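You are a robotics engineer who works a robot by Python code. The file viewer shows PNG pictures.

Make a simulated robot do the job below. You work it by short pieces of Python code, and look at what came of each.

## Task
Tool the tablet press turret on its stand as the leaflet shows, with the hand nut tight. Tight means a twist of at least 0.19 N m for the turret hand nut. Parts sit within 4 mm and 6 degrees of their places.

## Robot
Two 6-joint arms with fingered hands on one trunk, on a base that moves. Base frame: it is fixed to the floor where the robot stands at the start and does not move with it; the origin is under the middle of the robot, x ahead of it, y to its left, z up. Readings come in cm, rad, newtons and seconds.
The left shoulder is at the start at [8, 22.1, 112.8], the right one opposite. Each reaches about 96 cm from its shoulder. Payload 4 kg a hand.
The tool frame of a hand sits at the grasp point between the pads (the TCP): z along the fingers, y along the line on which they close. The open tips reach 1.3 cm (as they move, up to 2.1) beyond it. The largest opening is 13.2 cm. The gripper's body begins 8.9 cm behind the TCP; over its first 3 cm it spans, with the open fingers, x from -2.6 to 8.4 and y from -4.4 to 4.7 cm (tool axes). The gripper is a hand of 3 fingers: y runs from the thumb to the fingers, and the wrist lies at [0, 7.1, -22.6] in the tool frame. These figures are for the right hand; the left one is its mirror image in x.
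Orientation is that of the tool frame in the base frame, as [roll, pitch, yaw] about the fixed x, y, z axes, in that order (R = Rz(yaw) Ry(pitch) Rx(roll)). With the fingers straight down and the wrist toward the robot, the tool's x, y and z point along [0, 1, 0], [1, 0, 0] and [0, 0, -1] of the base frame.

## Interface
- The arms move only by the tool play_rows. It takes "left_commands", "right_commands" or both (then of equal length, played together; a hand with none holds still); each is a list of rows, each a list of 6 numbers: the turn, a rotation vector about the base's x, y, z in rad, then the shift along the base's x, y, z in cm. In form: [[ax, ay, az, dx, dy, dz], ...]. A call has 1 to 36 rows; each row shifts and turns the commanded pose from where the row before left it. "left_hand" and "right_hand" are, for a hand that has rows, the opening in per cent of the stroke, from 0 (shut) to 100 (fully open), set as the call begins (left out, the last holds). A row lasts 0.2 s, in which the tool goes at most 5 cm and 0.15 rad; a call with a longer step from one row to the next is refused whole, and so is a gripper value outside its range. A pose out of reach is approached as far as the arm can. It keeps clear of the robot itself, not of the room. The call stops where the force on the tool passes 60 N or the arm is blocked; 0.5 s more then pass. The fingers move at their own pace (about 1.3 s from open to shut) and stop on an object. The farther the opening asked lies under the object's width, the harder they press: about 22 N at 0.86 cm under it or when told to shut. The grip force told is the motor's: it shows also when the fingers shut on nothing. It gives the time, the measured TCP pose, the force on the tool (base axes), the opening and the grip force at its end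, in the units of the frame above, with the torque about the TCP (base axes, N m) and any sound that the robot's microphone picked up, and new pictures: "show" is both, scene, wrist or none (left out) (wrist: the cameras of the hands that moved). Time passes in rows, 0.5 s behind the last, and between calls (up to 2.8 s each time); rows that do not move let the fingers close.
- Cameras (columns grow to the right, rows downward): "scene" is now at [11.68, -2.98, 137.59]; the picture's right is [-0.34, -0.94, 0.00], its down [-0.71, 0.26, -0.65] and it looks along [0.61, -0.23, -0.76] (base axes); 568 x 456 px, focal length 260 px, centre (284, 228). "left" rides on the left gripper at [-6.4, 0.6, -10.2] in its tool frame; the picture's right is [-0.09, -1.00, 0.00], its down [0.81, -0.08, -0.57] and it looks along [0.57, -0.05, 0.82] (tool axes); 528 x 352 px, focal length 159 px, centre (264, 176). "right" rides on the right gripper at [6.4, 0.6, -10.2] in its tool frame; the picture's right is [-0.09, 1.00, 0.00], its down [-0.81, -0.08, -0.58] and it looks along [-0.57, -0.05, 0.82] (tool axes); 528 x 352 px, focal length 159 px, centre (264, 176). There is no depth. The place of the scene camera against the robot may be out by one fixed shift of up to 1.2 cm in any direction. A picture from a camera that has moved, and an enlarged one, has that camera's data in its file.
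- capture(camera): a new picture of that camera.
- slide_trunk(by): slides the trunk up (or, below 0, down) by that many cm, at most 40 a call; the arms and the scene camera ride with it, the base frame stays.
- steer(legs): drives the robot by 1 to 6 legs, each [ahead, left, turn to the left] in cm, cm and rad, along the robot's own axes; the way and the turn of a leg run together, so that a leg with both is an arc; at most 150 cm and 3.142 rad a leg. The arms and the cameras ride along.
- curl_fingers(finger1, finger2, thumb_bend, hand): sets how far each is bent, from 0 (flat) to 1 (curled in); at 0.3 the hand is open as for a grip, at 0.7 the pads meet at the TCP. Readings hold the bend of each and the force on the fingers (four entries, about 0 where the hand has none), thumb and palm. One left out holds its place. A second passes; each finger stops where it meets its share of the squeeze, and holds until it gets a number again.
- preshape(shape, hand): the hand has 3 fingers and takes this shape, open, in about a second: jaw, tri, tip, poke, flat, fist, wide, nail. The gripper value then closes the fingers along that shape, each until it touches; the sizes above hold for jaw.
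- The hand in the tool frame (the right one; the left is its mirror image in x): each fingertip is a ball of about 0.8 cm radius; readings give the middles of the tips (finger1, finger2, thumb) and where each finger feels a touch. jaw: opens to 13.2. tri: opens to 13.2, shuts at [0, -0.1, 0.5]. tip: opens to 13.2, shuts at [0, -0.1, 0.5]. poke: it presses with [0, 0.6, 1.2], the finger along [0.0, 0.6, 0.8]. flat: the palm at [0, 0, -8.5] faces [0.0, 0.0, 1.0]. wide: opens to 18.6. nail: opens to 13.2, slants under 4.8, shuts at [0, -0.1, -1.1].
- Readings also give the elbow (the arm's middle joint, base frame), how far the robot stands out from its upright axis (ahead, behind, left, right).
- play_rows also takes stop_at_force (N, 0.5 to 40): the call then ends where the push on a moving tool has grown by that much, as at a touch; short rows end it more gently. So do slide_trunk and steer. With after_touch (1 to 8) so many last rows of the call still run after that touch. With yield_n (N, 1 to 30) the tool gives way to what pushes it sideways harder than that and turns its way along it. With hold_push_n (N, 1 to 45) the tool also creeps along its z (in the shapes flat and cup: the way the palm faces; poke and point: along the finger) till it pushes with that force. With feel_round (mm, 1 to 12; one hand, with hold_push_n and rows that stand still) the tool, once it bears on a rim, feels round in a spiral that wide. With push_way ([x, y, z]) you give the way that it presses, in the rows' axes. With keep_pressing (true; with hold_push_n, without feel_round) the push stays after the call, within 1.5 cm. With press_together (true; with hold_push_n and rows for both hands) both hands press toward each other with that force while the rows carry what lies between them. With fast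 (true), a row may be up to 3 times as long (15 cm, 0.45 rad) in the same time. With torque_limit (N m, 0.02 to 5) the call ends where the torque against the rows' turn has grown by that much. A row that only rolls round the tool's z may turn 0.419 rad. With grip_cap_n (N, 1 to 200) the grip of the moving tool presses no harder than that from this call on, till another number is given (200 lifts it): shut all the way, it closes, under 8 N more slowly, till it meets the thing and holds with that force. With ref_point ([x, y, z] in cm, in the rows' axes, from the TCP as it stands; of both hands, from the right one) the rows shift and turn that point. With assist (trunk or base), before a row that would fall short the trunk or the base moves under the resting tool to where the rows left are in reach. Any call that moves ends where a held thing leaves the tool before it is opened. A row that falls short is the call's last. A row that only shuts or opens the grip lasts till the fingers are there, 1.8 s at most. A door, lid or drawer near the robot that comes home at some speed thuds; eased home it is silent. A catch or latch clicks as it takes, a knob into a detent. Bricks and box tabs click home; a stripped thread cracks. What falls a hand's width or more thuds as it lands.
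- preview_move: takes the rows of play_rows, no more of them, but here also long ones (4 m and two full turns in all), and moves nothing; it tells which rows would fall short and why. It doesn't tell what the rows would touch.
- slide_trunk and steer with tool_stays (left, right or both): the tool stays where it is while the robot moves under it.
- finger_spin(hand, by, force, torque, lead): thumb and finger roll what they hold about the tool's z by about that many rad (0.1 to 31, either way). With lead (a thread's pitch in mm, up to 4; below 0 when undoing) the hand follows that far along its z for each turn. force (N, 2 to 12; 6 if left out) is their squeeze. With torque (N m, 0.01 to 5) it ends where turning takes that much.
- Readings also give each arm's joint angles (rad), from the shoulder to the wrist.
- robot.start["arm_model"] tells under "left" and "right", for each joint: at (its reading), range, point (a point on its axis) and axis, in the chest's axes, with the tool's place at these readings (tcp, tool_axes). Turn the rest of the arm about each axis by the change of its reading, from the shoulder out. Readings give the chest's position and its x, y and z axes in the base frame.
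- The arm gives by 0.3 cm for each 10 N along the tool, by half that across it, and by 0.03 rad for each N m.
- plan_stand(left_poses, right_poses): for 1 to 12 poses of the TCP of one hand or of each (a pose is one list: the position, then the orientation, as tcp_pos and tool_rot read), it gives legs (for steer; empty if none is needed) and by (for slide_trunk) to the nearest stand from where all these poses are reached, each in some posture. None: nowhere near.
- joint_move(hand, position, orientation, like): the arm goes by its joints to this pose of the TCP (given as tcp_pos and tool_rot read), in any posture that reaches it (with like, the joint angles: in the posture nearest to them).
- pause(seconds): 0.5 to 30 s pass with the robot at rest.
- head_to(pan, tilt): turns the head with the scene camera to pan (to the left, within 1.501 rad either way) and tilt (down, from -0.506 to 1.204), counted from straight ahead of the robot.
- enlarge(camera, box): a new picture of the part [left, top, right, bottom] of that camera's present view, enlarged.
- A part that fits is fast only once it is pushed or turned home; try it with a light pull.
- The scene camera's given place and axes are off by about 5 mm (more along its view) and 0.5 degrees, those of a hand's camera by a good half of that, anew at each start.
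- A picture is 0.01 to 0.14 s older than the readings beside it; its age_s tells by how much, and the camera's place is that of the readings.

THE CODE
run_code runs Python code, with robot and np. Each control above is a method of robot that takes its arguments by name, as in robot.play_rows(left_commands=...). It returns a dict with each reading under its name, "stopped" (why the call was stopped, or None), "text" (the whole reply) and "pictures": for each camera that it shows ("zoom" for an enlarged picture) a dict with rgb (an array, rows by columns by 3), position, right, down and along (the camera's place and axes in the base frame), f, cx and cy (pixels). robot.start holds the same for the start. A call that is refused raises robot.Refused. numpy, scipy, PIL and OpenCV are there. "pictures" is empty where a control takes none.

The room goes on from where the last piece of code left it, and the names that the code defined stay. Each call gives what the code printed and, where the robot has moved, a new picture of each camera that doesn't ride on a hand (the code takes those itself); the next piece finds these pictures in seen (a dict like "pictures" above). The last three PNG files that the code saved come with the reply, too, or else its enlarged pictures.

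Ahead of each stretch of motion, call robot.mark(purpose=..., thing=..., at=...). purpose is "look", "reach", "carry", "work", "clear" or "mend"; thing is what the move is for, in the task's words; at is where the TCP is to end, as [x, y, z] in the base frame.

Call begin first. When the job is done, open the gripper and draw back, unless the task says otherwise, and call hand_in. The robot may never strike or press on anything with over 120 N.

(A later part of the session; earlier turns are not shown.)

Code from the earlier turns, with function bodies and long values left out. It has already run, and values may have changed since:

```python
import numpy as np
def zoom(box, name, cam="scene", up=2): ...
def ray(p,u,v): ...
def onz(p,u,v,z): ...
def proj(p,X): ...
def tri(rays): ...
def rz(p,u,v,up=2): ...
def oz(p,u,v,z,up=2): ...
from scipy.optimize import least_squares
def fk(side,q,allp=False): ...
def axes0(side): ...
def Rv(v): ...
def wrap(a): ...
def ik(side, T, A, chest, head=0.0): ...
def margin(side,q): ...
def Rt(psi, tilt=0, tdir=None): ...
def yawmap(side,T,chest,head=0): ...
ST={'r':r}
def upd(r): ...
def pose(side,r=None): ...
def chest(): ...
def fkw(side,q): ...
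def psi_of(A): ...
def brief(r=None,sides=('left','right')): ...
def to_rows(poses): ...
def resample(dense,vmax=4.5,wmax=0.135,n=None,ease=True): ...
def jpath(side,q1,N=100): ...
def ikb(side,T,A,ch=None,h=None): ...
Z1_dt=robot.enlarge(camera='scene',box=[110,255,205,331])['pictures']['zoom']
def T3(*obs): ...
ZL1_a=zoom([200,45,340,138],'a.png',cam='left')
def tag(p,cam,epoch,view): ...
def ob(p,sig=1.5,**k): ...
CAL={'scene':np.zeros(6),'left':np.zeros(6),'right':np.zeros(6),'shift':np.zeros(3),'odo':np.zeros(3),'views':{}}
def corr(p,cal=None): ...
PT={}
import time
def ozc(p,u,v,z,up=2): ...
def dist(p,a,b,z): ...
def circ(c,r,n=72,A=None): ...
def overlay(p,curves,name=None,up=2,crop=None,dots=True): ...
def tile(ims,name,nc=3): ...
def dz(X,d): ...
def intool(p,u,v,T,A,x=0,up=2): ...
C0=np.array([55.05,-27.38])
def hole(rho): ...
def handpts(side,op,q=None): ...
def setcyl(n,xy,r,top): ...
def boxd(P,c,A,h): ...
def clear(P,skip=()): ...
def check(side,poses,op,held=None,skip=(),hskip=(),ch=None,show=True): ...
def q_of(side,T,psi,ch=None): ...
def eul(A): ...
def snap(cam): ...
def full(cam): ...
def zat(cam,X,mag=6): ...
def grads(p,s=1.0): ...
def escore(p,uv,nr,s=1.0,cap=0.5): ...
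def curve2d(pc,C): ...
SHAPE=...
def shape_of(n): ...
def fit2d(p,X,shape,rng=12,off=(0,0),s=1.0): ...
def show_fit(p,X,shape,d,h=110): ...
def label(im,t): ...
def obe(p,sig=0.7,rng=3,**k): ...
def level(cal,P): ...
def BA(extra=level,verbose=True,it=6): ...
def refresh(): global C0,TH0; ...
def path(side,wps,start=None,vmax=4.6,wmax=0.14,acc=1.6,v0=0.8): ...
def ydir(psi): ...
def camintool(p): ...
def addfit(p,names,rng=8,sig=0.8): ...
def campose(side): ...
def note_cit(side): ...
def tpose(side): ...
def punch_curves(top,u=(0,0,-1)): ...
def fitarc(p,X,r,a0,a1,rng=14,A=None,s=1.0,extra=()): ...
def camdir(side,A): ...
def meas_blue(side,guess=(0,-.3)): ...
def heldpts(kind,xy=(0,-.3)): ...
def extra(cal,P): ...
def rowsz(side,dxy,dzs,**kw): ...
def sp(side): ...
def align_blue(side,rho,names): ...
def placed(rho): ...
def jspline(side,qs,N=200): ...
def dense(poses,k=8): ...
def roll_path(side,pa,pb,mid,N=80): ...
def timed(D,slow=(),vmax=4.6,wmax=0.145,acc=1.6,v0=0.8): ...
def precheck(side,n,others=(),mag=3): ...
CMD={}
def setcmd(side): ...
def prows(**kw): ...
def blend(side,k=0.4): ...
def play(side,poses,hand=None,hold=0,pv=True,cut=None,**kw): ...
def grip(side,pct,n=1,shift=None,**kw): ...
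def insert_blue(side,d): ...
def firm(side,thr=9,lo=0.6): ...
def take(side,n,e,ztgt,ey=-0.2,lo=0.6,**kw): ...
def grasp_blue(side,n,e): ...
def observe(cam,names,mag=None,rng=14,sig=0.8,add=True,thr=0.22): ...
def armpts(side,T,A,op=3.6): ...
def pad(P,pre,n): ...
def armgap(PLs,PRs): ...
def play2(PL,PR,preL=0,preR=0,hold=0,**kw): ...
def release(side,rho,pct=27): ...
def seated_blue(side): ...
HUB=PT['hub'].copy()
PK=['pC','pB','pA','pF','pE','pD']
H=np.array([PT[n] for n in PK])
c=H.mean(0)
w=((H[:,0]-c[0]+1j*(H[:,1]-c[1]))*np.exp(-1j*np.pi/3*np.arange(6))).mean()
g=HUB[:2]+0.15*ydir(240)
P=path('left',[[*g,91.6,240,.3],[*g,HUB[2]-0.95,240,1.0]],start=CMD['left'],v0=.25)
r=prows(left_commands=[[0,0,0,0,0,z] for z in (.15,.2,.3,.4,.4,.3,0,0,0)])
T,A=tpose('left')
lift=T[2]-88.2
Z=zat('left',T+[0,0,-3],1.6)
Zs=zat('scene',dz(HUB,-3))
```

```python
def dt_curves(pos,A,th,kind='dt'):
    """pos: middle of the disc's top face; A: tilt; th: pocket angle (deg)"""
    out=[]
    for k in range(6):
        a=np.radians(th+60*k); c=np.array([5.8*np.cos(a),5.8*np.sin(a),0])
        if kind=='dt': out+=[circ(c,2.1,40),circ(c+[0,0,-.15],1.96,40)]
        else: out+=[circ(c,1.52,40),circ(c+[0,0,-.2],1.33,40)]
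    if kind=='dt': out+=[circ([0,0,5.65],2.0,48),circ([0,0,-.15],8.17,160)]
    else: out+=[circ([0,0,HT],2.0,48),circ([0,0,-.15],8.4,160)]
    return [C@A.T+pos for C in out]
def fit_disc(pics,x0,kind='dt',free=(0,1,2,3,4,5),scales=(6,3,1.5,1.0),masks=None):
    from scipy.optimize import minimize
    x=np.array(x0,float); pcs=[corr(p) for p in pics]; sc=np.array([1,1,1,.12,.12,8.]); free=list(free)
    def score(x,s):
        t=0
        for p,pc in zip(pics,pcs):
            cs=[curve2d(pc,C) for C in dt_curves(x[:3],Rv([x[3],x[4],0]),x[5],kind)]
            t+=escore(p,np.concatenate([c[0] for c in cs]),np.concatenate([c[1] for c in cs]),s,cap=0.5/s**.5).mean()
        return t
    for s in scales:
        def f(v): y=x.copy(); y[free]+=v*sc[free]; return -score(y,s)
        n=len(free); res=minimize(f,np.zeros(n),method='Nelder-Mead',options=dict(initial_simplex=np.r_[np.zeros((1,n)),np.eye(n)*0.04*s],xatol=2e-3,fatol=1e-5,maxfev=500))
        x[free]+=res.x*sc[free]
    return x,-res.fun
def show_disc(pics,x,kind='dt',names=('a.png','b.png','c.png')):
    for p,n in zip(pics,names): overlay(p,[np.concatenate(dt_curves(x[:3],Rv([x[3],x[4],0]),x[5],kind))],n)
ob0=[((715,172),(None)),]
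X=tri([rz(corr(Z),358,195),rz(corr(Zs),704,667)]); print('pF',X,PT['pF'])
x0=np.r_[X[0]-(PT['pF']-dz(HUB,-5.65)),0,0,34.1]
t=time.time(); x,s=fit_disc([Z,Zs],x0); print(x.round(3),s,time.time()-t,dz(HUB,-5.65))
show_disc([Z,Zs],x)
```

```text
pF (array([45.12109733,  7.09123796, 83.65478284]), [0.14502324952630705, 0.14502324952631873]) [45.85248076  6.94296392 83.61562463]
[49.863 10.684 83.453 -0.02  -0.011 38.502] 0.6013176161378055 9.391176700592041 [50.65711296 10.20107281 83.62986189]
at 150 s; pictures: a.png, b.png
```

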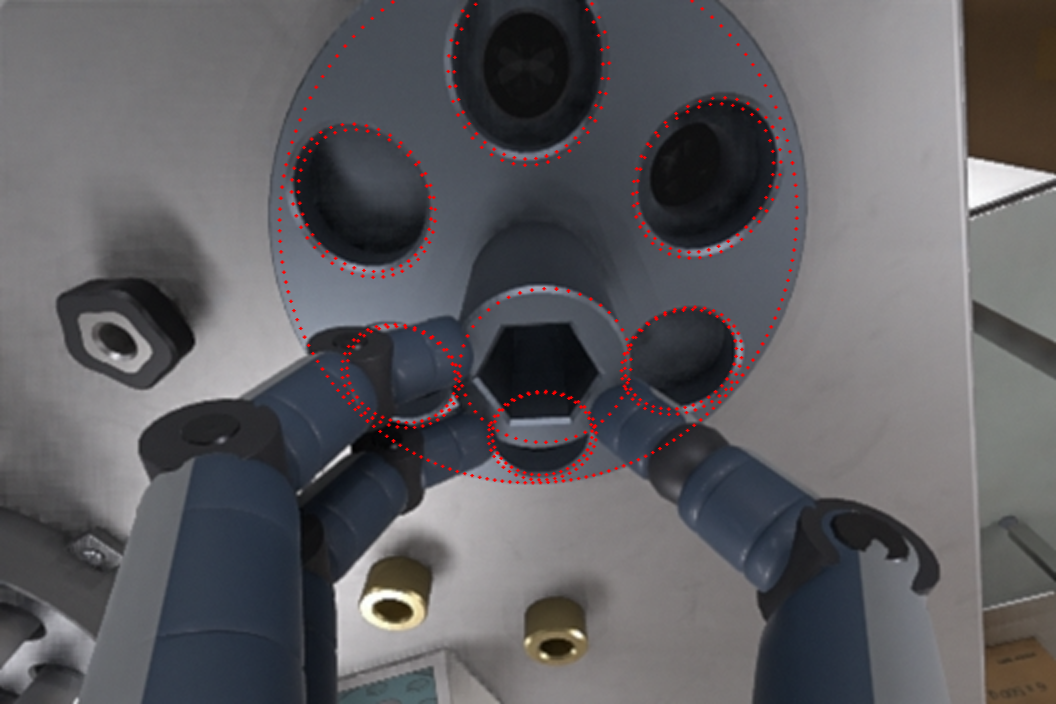

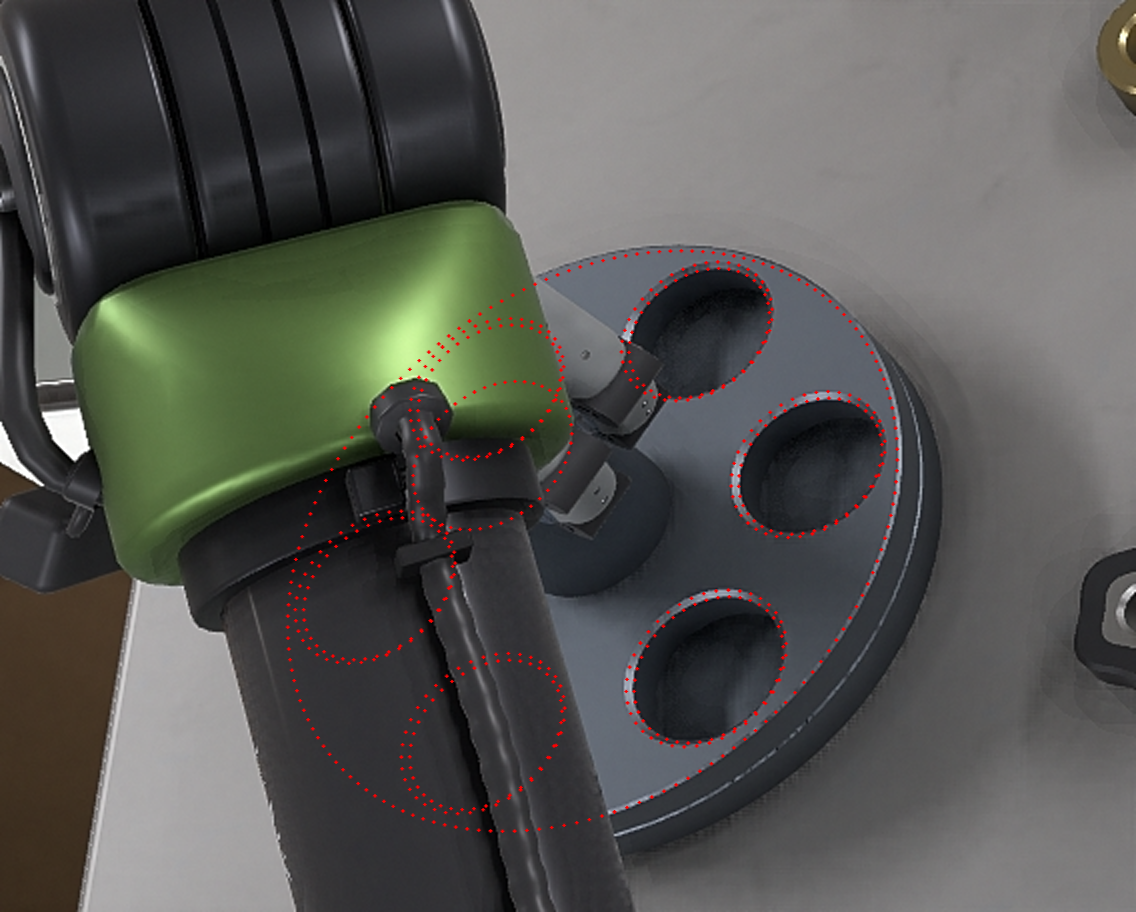

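```python
def fit_disc(pics,x0,kind='dt',free=(0,1,2,3,4,5),wins=(10,6,3,2,2),prior=None,verbose=True):
    x=np.array(x0,float); pcs=[corr(p) for p in pics]; free=list(free); cur=lambda x: dt_curves(x[:3],Rv([x[3],x[4],0]),x[5],kind)
    sg=np.array(prior if prior is not None else [2,2,2,.1,.1,10.])
    for w in wins:
        data=[]
        for p,pc in zip(pics,pcs):
            Cs=cur(x); use=[i for i in range(len(Cs)) if w<=3 or i%2==1 or i>=12]
            cs=[curve2d(pc,Cs[i]) for i in use]; uv=np.concatenate([c[0] for c in cs]); nr=np.concatenate([c[1] for c in cs])
            t=np.arange(-w,w+.01,.25); S=escore(p,uv[None]+t[:,None,None]*nr[None],nr[None],1.0,cap=.8)*np.exp(-.5*(t/w/1.2)**2)[:,None]
            k=S.argmax(0); s=S.max(0); ok=(s>0.14)&(k>0)&(k<len(t)-1); data.append((pc,use,uv+t[k][:,None]*nr,nr,ok,s))
        def f(v):
            y=x.copy(); y[free]=v; Cs=cur(y); out=[]
            for pc,use,tg,nr,ok,s in data: out.append((((proj(pc,np.concatenate([Cs[i] for i in use]))-tg)*nr).sum(1)*np.sqrt(s))[ok])
            return np.concatenate(out+[((y-x0)/sg)[free]])
        res=least_squares(f,x[free],loss='cauchy',f_scale=max(.4,w/8),x_scale=np.array([1,1,1,.1,.1,8])[free]); x[free]=res.x
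    if verbose: print('fit',x.round(3),'n',len(res.fun),'median',np.median(np.abs(res.fun)).round(2))
    return x
ZsA=Zs; ZA=Z
ims=observe('scene',['nut','dL1','dL2','h153'],rng=4)+observe('left',['nut','dL2','dL3'],rng=14); tile(ims,'c.png',7); BA(extra,verbose=False)
xs=fit_disc([Zs],[49.86,10.68,83.7,0,0,38]); xw=fit_disc([Z],[49.86,10.68,83.7,0,0,38]); x=fit_disc([Z,Zs],[49.86,10.68,83.7,0,0,38])
x00=fit_disc([Z1_dt,ZL1_a],[*dz(HUB,-5.65),0,0,34.1])
show_disc([Z,Zs],x)
r=upd(robot.pause(seconds=2)); print(r['left_mean force'] if 'left_mean force' in r else r['left_wrist_force'],r['left_finger forces'],r['left_fingertips'],r.get('left_touch'),r['left_wrist_torque'])
```

```text
fit [49.33  10.071 84.827 -0.005  0.01  38.383] n 412 median 0.3
fit [49.673 10.745 83.856 -0.009  0.013 37.976] n 465 median 0.42
fit [49.815 10.674 83.572  0.004 -0.006 38.511] n 787 median 0.32
fit [50.635 10.177 83.589 -0.003 -0.011 34.074] n 984 median 0.31
[3.03, -1.56, 2.67] [19.3, 0.0, 0.1, 0.0, 14.8, 0.0] [[-1.2, 1.97, 0.48], [1.14, 0.0, -0.07], [0.01, -1.97, 0.2]] [[-1.32, 1.87, 1.29], None, [-0.5, -2.17, 1.18]] [-0.23, 0.15, -0.05]
at 152 s; pictures: scene, c.png, a.png, b.png
```

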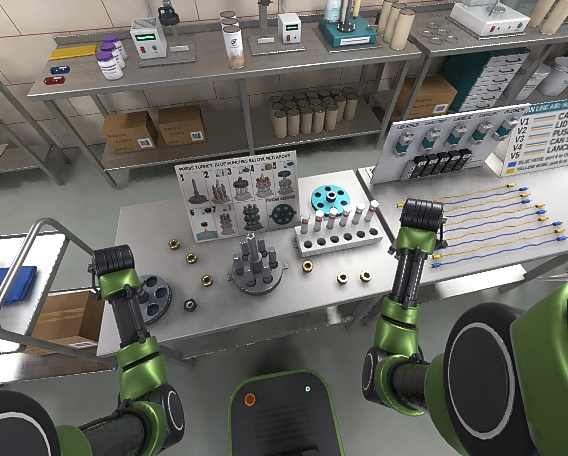

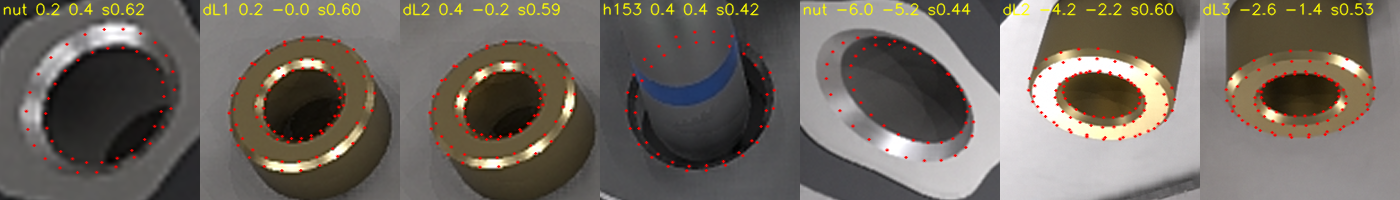

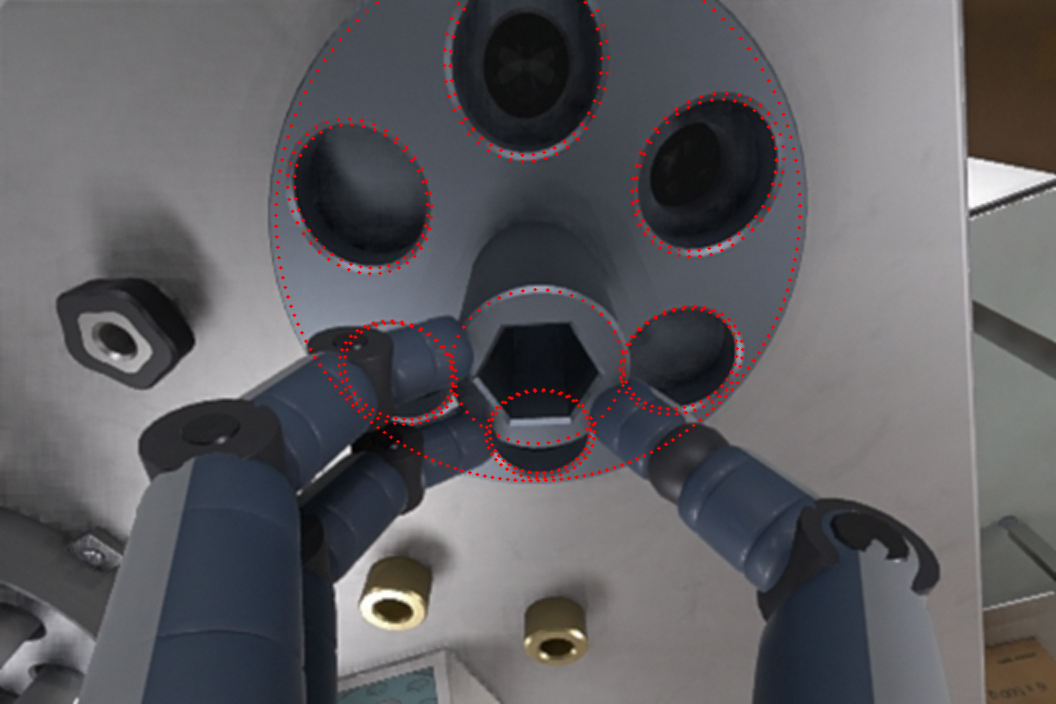

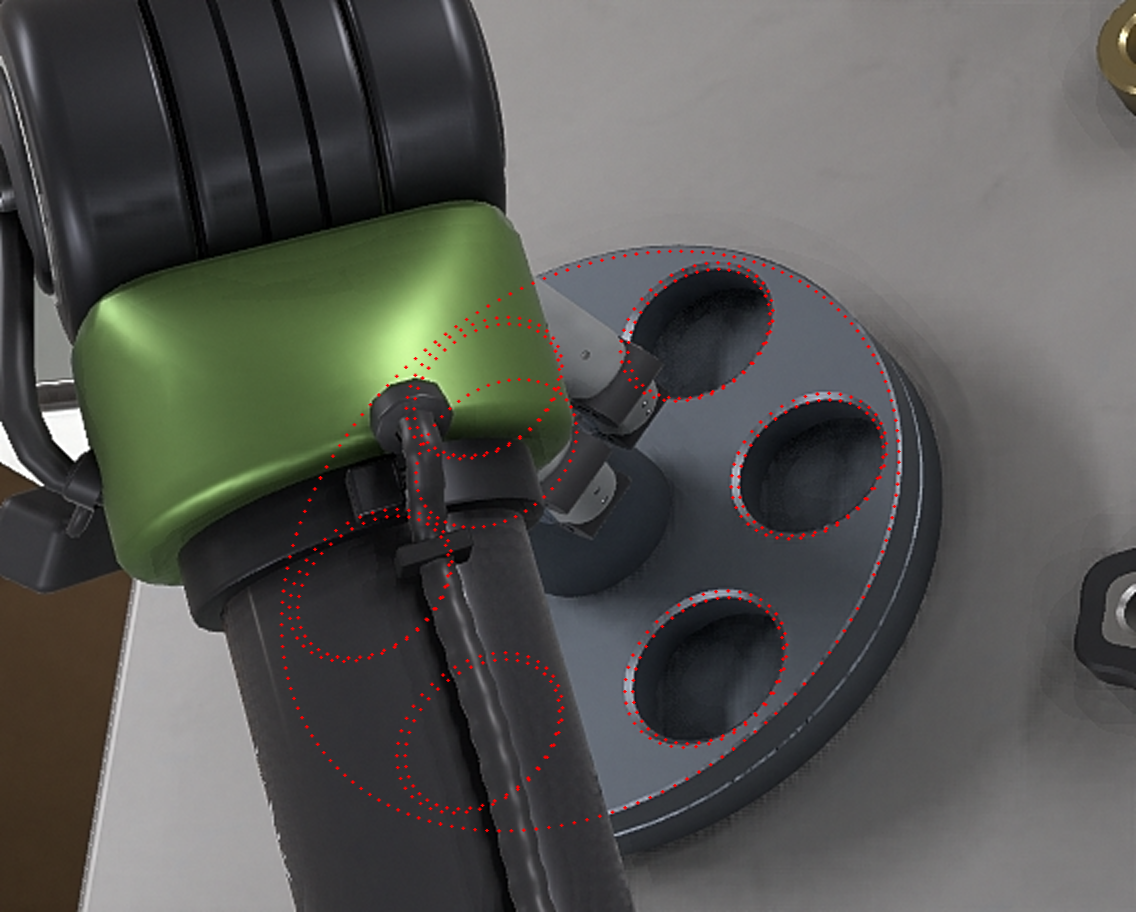

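```python
robot.mark(purpose="mend", thing="die table", at=[49.6,10.7,86.7])
r=grip('left',49)
T,A=tpose('left')
Z=zat('left',T+[0,0,-3],1.6); Zs=zat('scene',dz(HUB,-3))
ims=observe('left',['nut','dL2','dL3'],rng=14); BA(extra,verbose=False)
DT=fit_disc([Z,Zs],[49.8,10.7,83.6,0,0,38.5],free=(0,1,5),wins=(20,12,6,3,2)); xw=fit_disc([Z],DT); DT=fit_disc([Z,Zs],DT)
show_disc([Z,Zs],DT); print(T,CMD['left'][0])
```

```text
meas-cmd [ 0.27 -0.06  0.16] [-0.007 -0.004 -0.003]
t 153.8 stopped None chest [3.35, -29.28, 144.69]
  left [51.06 10.02 90.22] psi 239.6 z [ 0.005 -0.009 -1.   ] F [-0.1, -0.4, 0.0] M [0.03, 0.02, 0.0] open 6.38 grip 0.0 q [0.298, 0.007, 0.0, 1.84, -0.454, -1.318, -2.405]
  tips [[-1.23, 3.94, 0.5], [1.21, 4.05, 0.54], [0.05, -4.11, 0.4]] ff [0.1, 0.0, 0.0, 0.0, 0.1, 0.1]
fit [49.761 10.811 83.6    0.     0.    39.56 ] n 803 median 0.33
fit [49.646 10.893 83.854  0.     0.016 39.211] n 516 median 0.37
fit [49.779 10.832 83.533 -0.    -0.009 39.555] n 792 median 0.32
[50.89616962 10.03084488 90.20860544] [50.62182925 10.09528609 90.04551869]
at 154 s; pictures: scene, a.png, b.png
```

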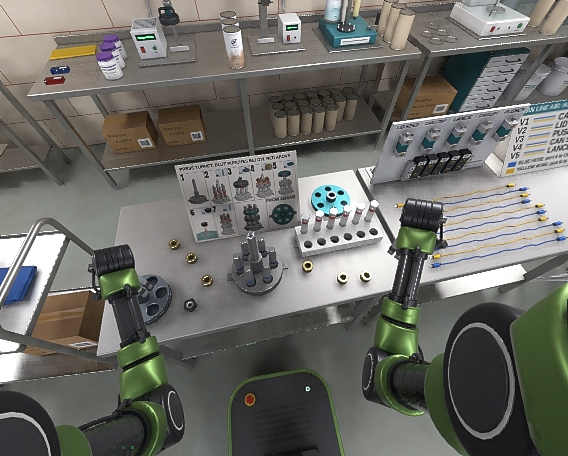

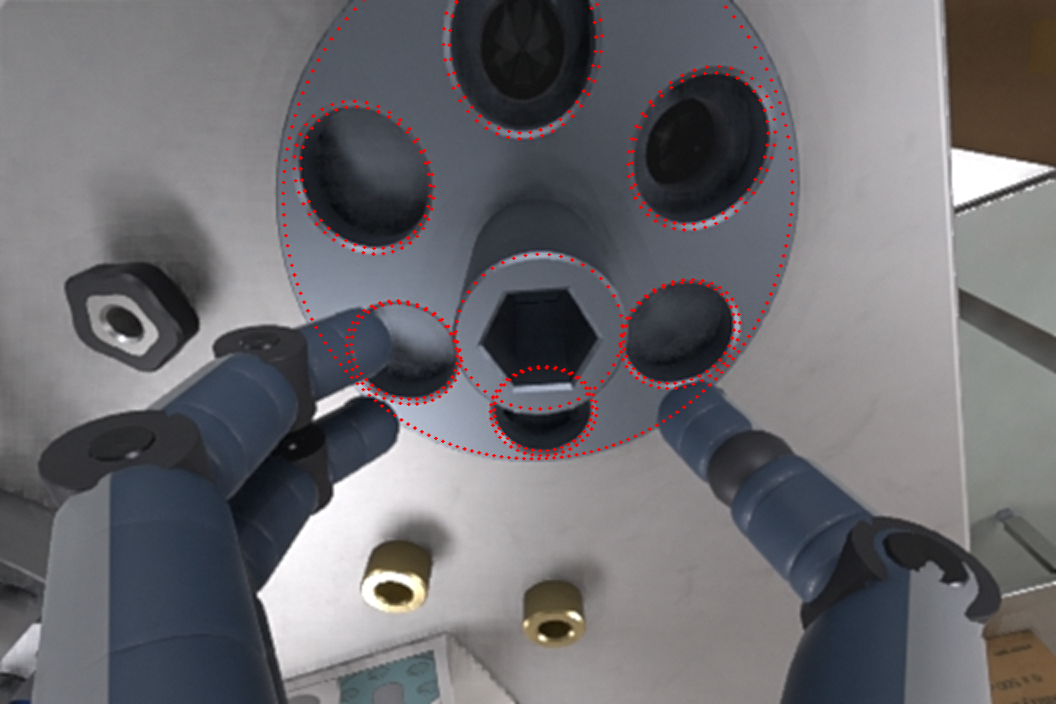

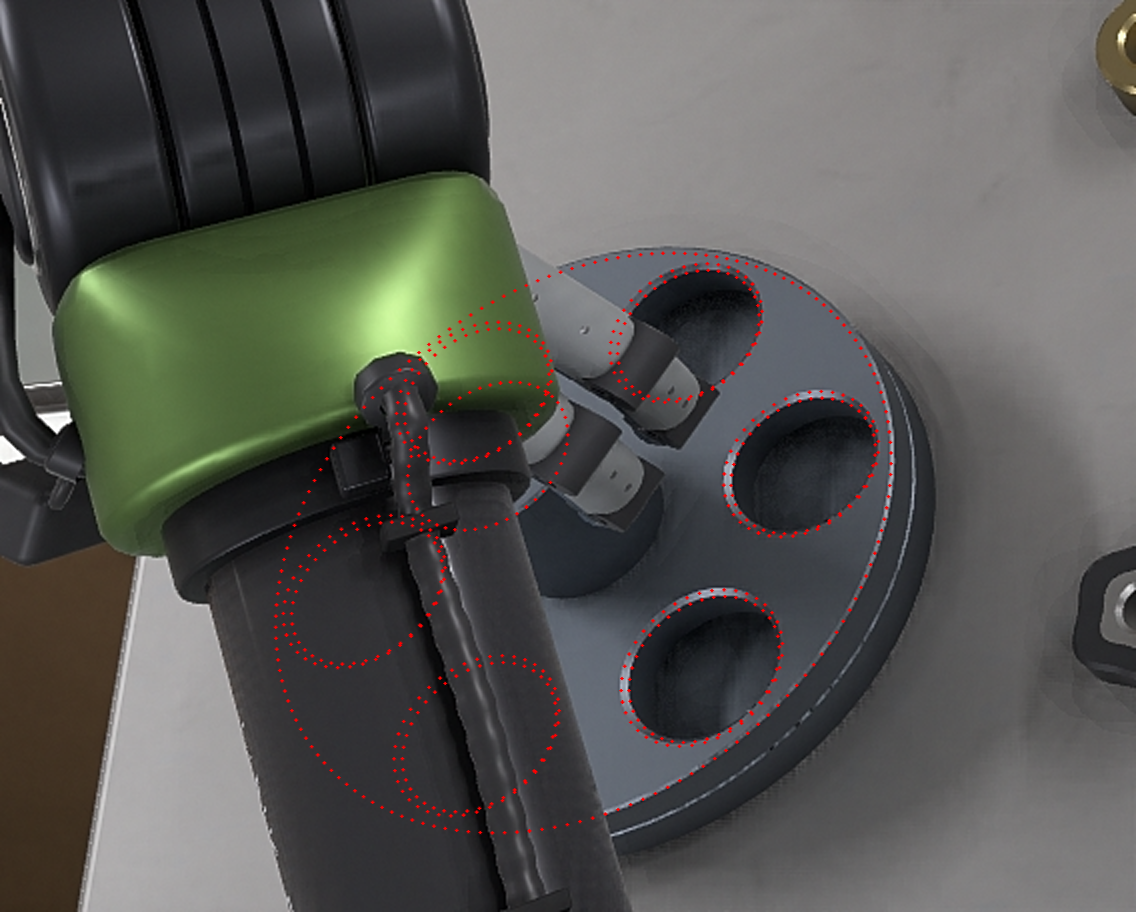

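```python
def dt_curves(pos,A,th,kind='dt'):
    out=[]
    for k in range(6):
        a=np.radians(th+60*k); c=np.array([5.8*np.cos(a),5.8*np.sin(a),0])
        if kind=='dt': out+=[circ(c,2.1,40),circ(c+[0,0,-.15],1.96,40)]
        else: out+=[circ(c,1.52,40),circ(c+[0,0,-.2],1.33,40)]
    if kind=='dt': out+=[circ([0,0,5.65],2.02,48),circ([0,0,-.12],8.35,160)]
    else: out+=[circ([0,0,HT],2.02,48),circ([0,0,-.12],8.35,160)]
    return [C@A.T+pos for C in out]
DT=fit_disc([Z,Zs],DT,wins=(4,3,2))
PT['hubX']=np.r_[DT[:2],HUB[2]]; SHAPE['hubX']=SHAPE['hub']
setcyl('dt',DT,8.35,HUB[2]-5.6); setcyl('dthub',DT,2.12,HUB[2])
blend('left',.5)
g=DT[:2]+0.15*ydir(245.5)
P=path('left',[[*g,89.3,245.5,.8],[*g,HUB[2]-2.45,245.5,1.0]],start=CMD['left'])
check('left',P,6.4); r=play('left',P)
e=precheck('left','hubX',mag=2)
```

```text
fit [49.775 10.846 83.563 -0.007 -0.001 39.487] n 884 median 0.26
left n 8 margin 0.60@0 jump 0.02 [('dthub', 0.96, 3), ('dt', 1.8, 7), ('table', 5.22, 7), ('nut', 8.74, 7), ('dL1', 13.96, 7), ('dL2', 15.15, 7)]
   meas-cmd [-0.13  0.13 -0.06] [-0.003 -0.    -0.003]
t 155.6 stopped None chest [3.34, -29.28, 144.69]
  left [49.63 10.77 86.76] psi 245.4 z [ 0.002 -0.004 -1.   ] F [0.4, -0.3, 0.3] M [0.01, -0.01, 0.02] open 6.45 grip 0.1 q [0.311, -0.017, 0.0, 1.763, -0.513, -1.267, -2.281]
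tcp [49.58 10.84 86.77] hubX in tool [ 0.26 -0.08 -2.51] [[-1.19, 4.13, 0.41], [1.21, 4.05, 0.54], [0.05, -4.11, 0.4]]
at 156 s; pictures: scene, a.png
```

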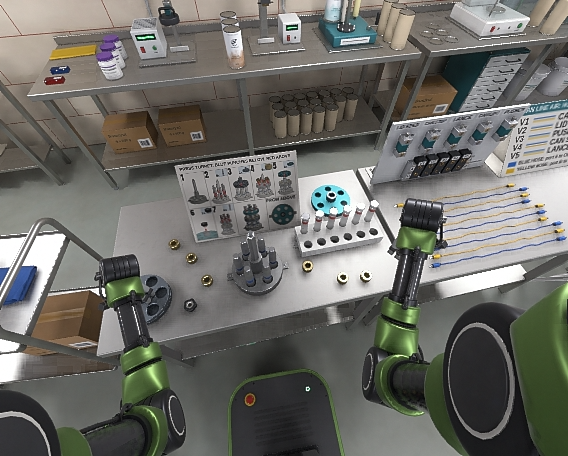

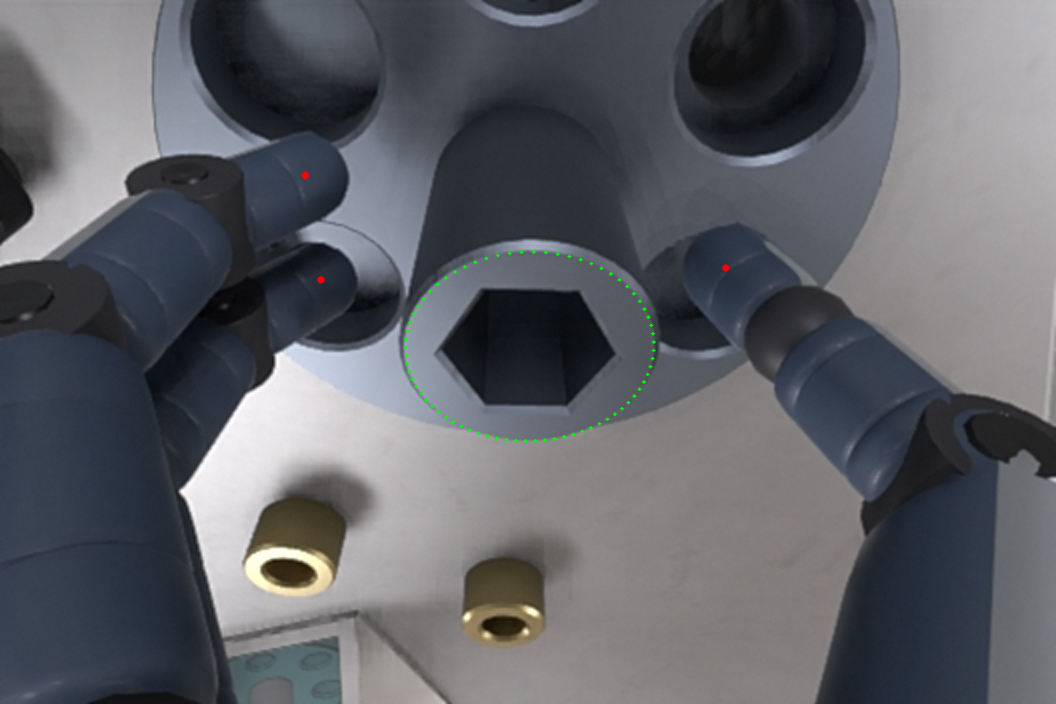

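```python
def rep(side):
    r=ST['r']; print('   F',r.get(side+'_mean force',r[side+'_wrist_force']),'M',r[side+'_wrist_torque'],'grip',r[side+'_grip_force'],'open',r[side+'_opening'],'ff',r[side+'_finger forces'],'\n   tips',r[side+'_fingertips'],'touch',r.get(side+'_touch'),'bend',r[side+'_bend'])
T,A=tpose('left')
r=grip('left',0,n=10,shift=A@[0.15,0,0]); rep('left')
robot.mark(purpose="carry", thing="die table", at=[*C0,98.2])
r=prows(left_commands=[[0,0,0,0,0,z] for z in (.15,.15,.1,0,0,0,0)]); brief(sides=['left']); rep('left')
```

```text
meas-cmd [-0.05 -0.06 -0.2 ] [-0.004 -0.002 -0.002]
t 157.8 stopped None chest [3.35, -29.28, 144.69]
  left [49.82 10.76 86.53] psi 245.4 z [ 0.003 -0.005 -1.   ] F [-0.2, -0.6, 0.9] M [-0.08, -0.01, -0.02] open 3.57 grip 15.2 q [0.307, -0.016, 0.0, 1.758, -0.513, -1.265, -2.278]
  tips [[-1.18, 2.11, 0.48], [1.16, 2.2, 0.51], [0.07, -2.87, 0.34]] ff [6.7, 7.7, 0.0, 0.1, 13.9, 0.1]
   F [-0.09, -0.24, 0.12] M [-0.08, -0.01, -0.02] grip 15.2 open 3.57 ff [6.7, 7.7, 0.0, 0.1, 13.9, 0.1] 
   tips [[-1.18, 2.11, 0.48], [1.16, 2.2, 0.51], [0.07, -2.87, 0.34]] touch [[-0.84, 1.69, 0.55], [0.93, 1.65, 0.43], [-0.08, -2.35, 0.33]] bend [0.62, 0.62, 0.57]
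   meas-cmd [ 0.08  0.03 -0.49] [-0.005  0.002 -0.002]
t 159.3 stopped None chest [3.41, -29.37, 144.75]
  left [49.72 10.66 86.79] psi 245.3 z [ 0.001 -0.007 -1.   ] F [1.0, -1.3, -8.4] M [-0.09, 0.06, -0.03] open 3.3 grip 21.4 q [0.309, -0.017, 0.0, 1.765, -0.51, -1.269, -2.283]
   F [0.45, -1.57, -8.29] M [-0.09, 0.06, -0.03] grip 21.4 open 3.3 ff [9.3, 10.4, 0.0, 0.0, 17.7, 0.0] 
   tips [[-1.16, 2.04, 0.54], [1.19, 2.21, 0.49], [0.01, -2.7, 0.36]] touch [[-0.91, 1.6, 0.44], [0.99, 1.73, 0.49], [0.01, -2.25, 0.33]] bend [0.63, 0.62, 0.58]
at 159 s; pictures: scene
```

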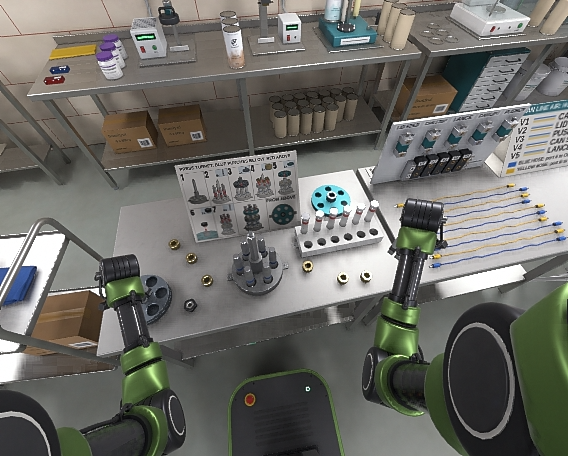

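```python
def disc_in_tool(side,x0,kind='dt',wins=(10,6,3,2),name='a.png'):
    T,A=tpose(side); Z=zat(side,T+[0,0,-2.5],1.4); x=fit_disc([Z],x0,kind,wins=wins); show_disc([Z],x,kind,[name])
    print('   disc in tool',(A.T@(x[:3]-T)).round(2),'tilt',x[3:5].round(3),'th-psi %.1f'%((x[5]-psi_of(A))%60)); return x
x=disc_in_tool('left',DT)
r=prows(left_commands=[[0,0,0,0,0,z] for z in (.15,.15,.15,.15,.2,0,0,0)]); brief(sides=['left']); rep('left')
x=disc_in_tool('left',x+[0,0,.2,0,0,0],name='b.png')
```

```text
fit [49.984 10.807 83.593 -0.008 -0.005 39.59 ] n 503 median 0.24
   disc in tool [ 0.06 -0.14  3.12] tilt [-0.008 -0.005] th-psi 34.3
   meas-cmd [-0.05  0.23 -0.57] [0.    0.006 0.003]
t 161.0 stopped None chest [3.33, -29.33, 144.62]
  left [49.69 10.97 87.29] psi 245.6 z [-0.002  0.002 -1.   ] F [-0.6, -0.1, -14.4] M [-0.11, 0.03, -0.01] open 3.15 grip 21.9 q [0.307, -0.014, 0.0, 1.784, -0.517, -1.293, -2.288]
   F [-0.14, -0.08, -14.25] M [-0.11, 0.03, -0.01] grip 21.9 open 3.15 ff [8.4, 8.9, 0.1, 0.0, 15.5, 0.1] 
   tips [[-1.14, 1.86, 0.52], [1.16, 1.92, 0.54], [0.01, -2.48, 0.27]] touch [[-0.84, 1.66, 0.95], [0.87, 1.68, 0.87], [0.06, -2.17, 0.37]] bend [0.64, 0.63, 0.58]
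fit [49.811 11.117 83.842  0.024 -0.013 41.308] n 496 median 0.21
   disc in tool [ 0.   -0.21  3.59] tilt [ 0.024 -0.013] th-psi 35.7
at 161 s; pictures: scene, a.png, b.png
```

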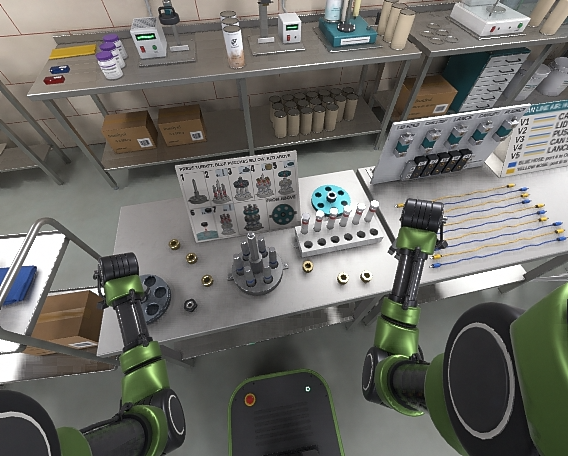

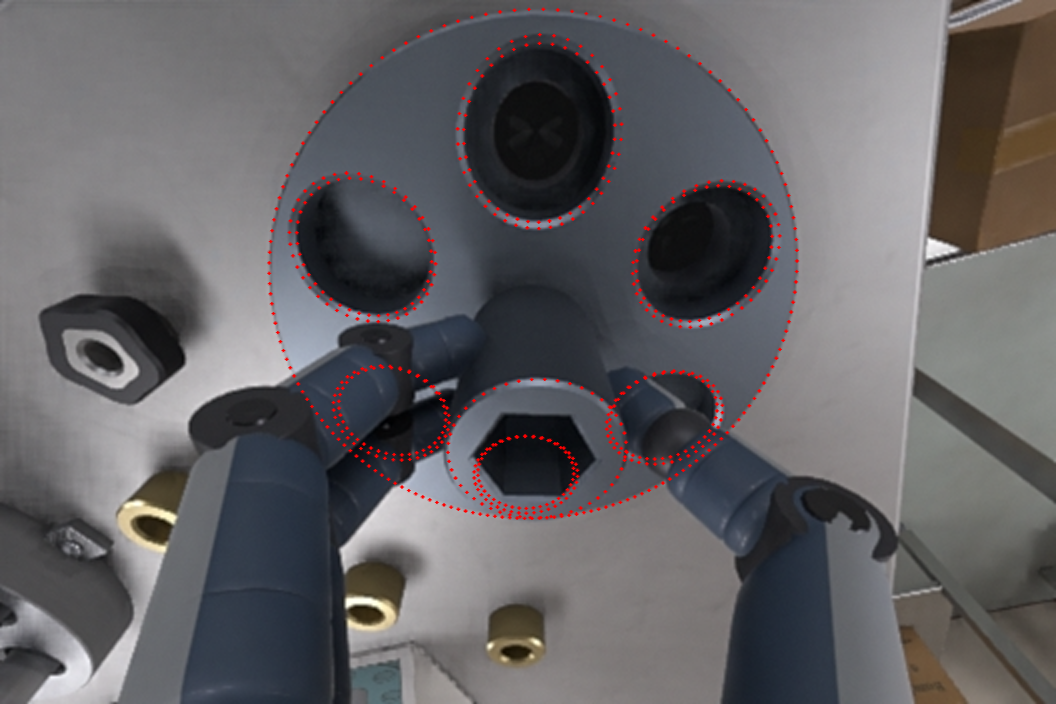

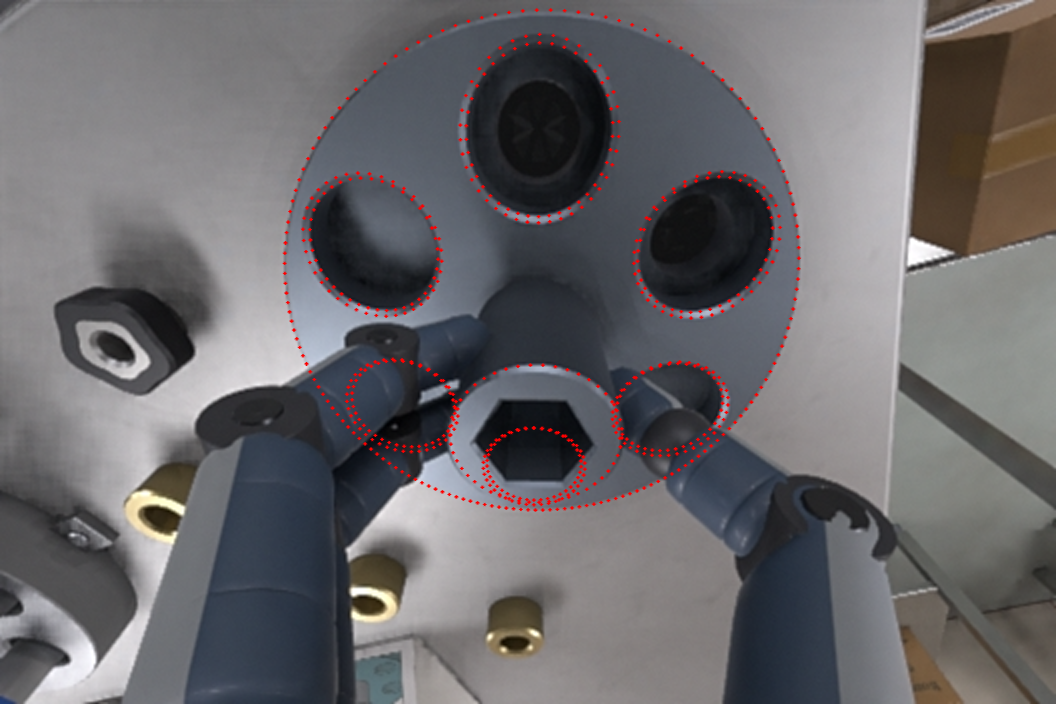

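```python
r=prows(left_commands=[[0,0,0,0,0,z] for z in (.15,.2,.2,.15,0,0,0)]); brief(sides=['left']); rep('left')
x=disc_in_tool('left',x+[0,0,.4,0,0,0],name='a.png')
r=upd(robot.pause(seconds=1.5)); brief(sides=['left']); rep('left')
x=disc_in_tool('left',x,name='b.png')
```

```text
meas-cmd [-0.14 -0.05 -0.03] [0.    0.003 0.004]
t 163.2 stopped None chest [3.34, -29.32, 144.62]
  left [49.8  10.68 88.59] psi 245.6 z [-0.002  0.004 -1.   ] F [-0.2, 0.6, -15.2] M [-0.1, 0.01, -0.01] open 3.13 grip 21.3 q [0.302, -0.014, 0.0, 1.817, -0.517, -1.323, -2.3]
   F [0.19, 0.08, -14.97] M [-0.1, 0.01, -0.01] grip 21.3 open 3.13 ff [10.3, 10.3, 0.0, 0.1, 17.3, 0.0] 
   tips [[-1.14, 1.86, 0.52], [1.16, 1.92, 0.54], [0.01, -2.52, 0.33]] touch [[-0.94, 1.74, 0.6], [0.99, 1.68, 0.66], [0.0, -2.26, 0.26]] bend [0.63, 0.63, 0.58]
fit [49.74  10.868 84.679  0.035 -0.021 41.688] n 496 median 0.21
   disc in tool [-0.   -0.24  4.  ] tilt [ 0.035 -0.021] th-psi 36.0
t 164.7 stopped None chest [3.33, -29.33, 144.62]
  left [49.8  10.66 88.59] psi 245.6 z [-0.002  0.004 -1.   ] F [0.3, -0.5, -14.3] M [-0.05, 0.03, 0.01] open 3.13 grip 21.6 q [0.302, -0.014, 0.0, 1.817, -0.517, -1.325, -2.3]
   F [0.07, -0.02, -14.97] M [-0.05, 0.03, 0.01] grip 21.6 open 3.13 ff [10.3, 10.3, 0.0, 0.0, 17.3, 0.1] 
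   tips [[-1.14, 1.86, 0.52], [1.16, 1.92, 0.54], [0.01, -2.52, 0.33]] touch [[-0.94, 1.71, 0.56], [1.0, 1.68, 0.6], [-0.01, -2.25, 0.22]] bend [0.63, 0.63, 0.58]
fit [49.73  10.859 84.684  0.035 -0.02  41.714] n 492 median 0.2
   disc in tool [-0.01 -0.24  3.99] tilt [ 0.035 -0.02 ] th-psi 36.0
at 165 s; pictures: scene, a.png, b.png
```

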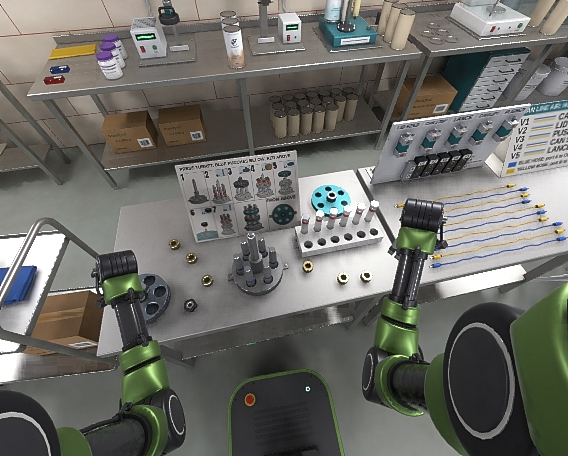

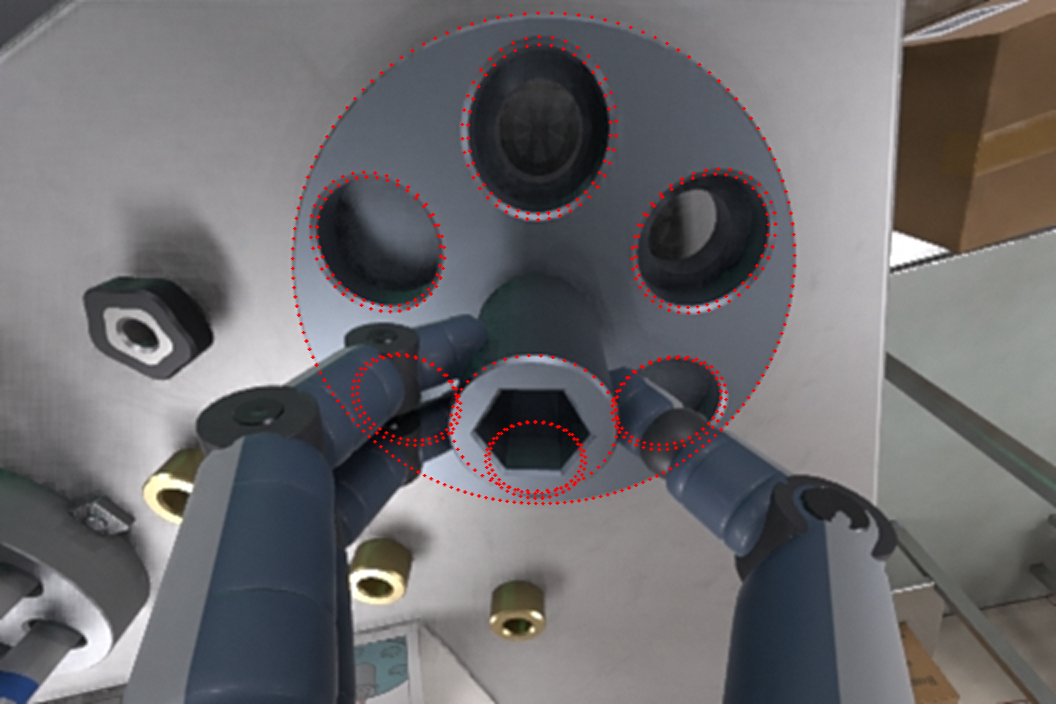

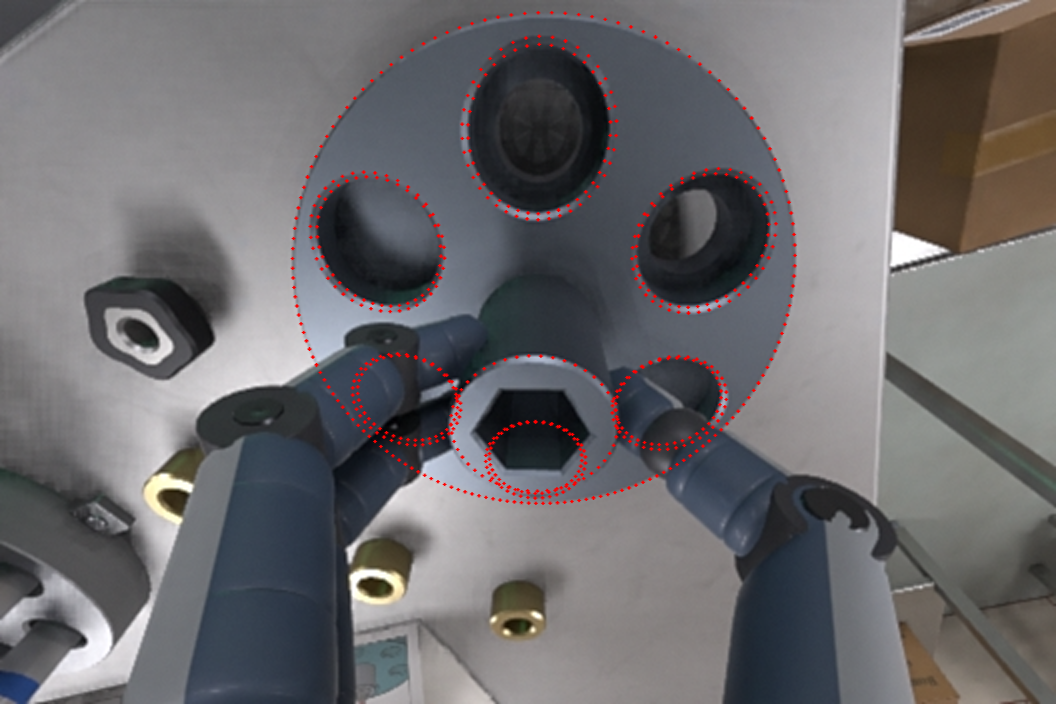

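```python
def smooth(n): 
    t=np.linspace(0,1,n+1); return t-np.sin(2*np.pi*t)/(2*np.pi)
s=np.diff(smooth(11))*5
r=prows(left_commands=[[0,0,0,0,0,float(z)] for z in s]+[[0]*6]*2); brief(sides=['left']); rep('left')
x=disc_in_tool('left',x+[0,0,5,0,0,0],name='a.png',wins=(14,8,4,2))
T,A=tpose('left'); Z=zat('left',T+[0,0,-2.5],1.4); Zs=zat('scene',x[:3]+[0,-3,0]); x2=fit_disc([Z,Zs],x,wins=(8,5,3,2)); show_disc([Zs],x2,names=['b.png'])
```

```text
meas-cmd [-0.09  0.01 -0.15] [0.003 0.003 0.003]
t 167.3 stopped None chest [3.34, -29.32, 144.62]
  left [49.64 10.78 93.55] psi 245.6 z [-0.002  0.004 -1.   ] F [-0.7, -0.1, -15.1] M [-0.07, 0.05, -0.03] open 3.13 grip 21.6 q [0.302, 0.01, 0.0, 1.937, -0.503, -1.45, -2.372]
   F [0.2, -0.06, -14.42] M [-0.07, 0.05, -0.03] grip 21.6 open 3.13 ff [10.3, 10.3, 0.0, 0.0, 17.4, 0.0] 
   tips [[-1.14, 1.86, 0.52], [1.16, 1.92, 0.54], [0.01, -2.52, 0.33]] touch [[-0.82, 1.71, 0.59], [0.99, 1.71, 0.53], [0.05, -2.19, 0.3]] bend [0.63, 0.63, 0.58]
fit [49.79  10.933 89.535  0.038 -0.02  41.661] n 498 median 0.22
   disc in tool [-0.   -0.24  4.02] tilt [ 0.038 -0.02 ] th-psi 36.1
fit [49.769 10.966 89.534  0.034 -0.015 41.618] n 868 median 0.29
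at 167 s; pictures: scene, a.png, b.png
```

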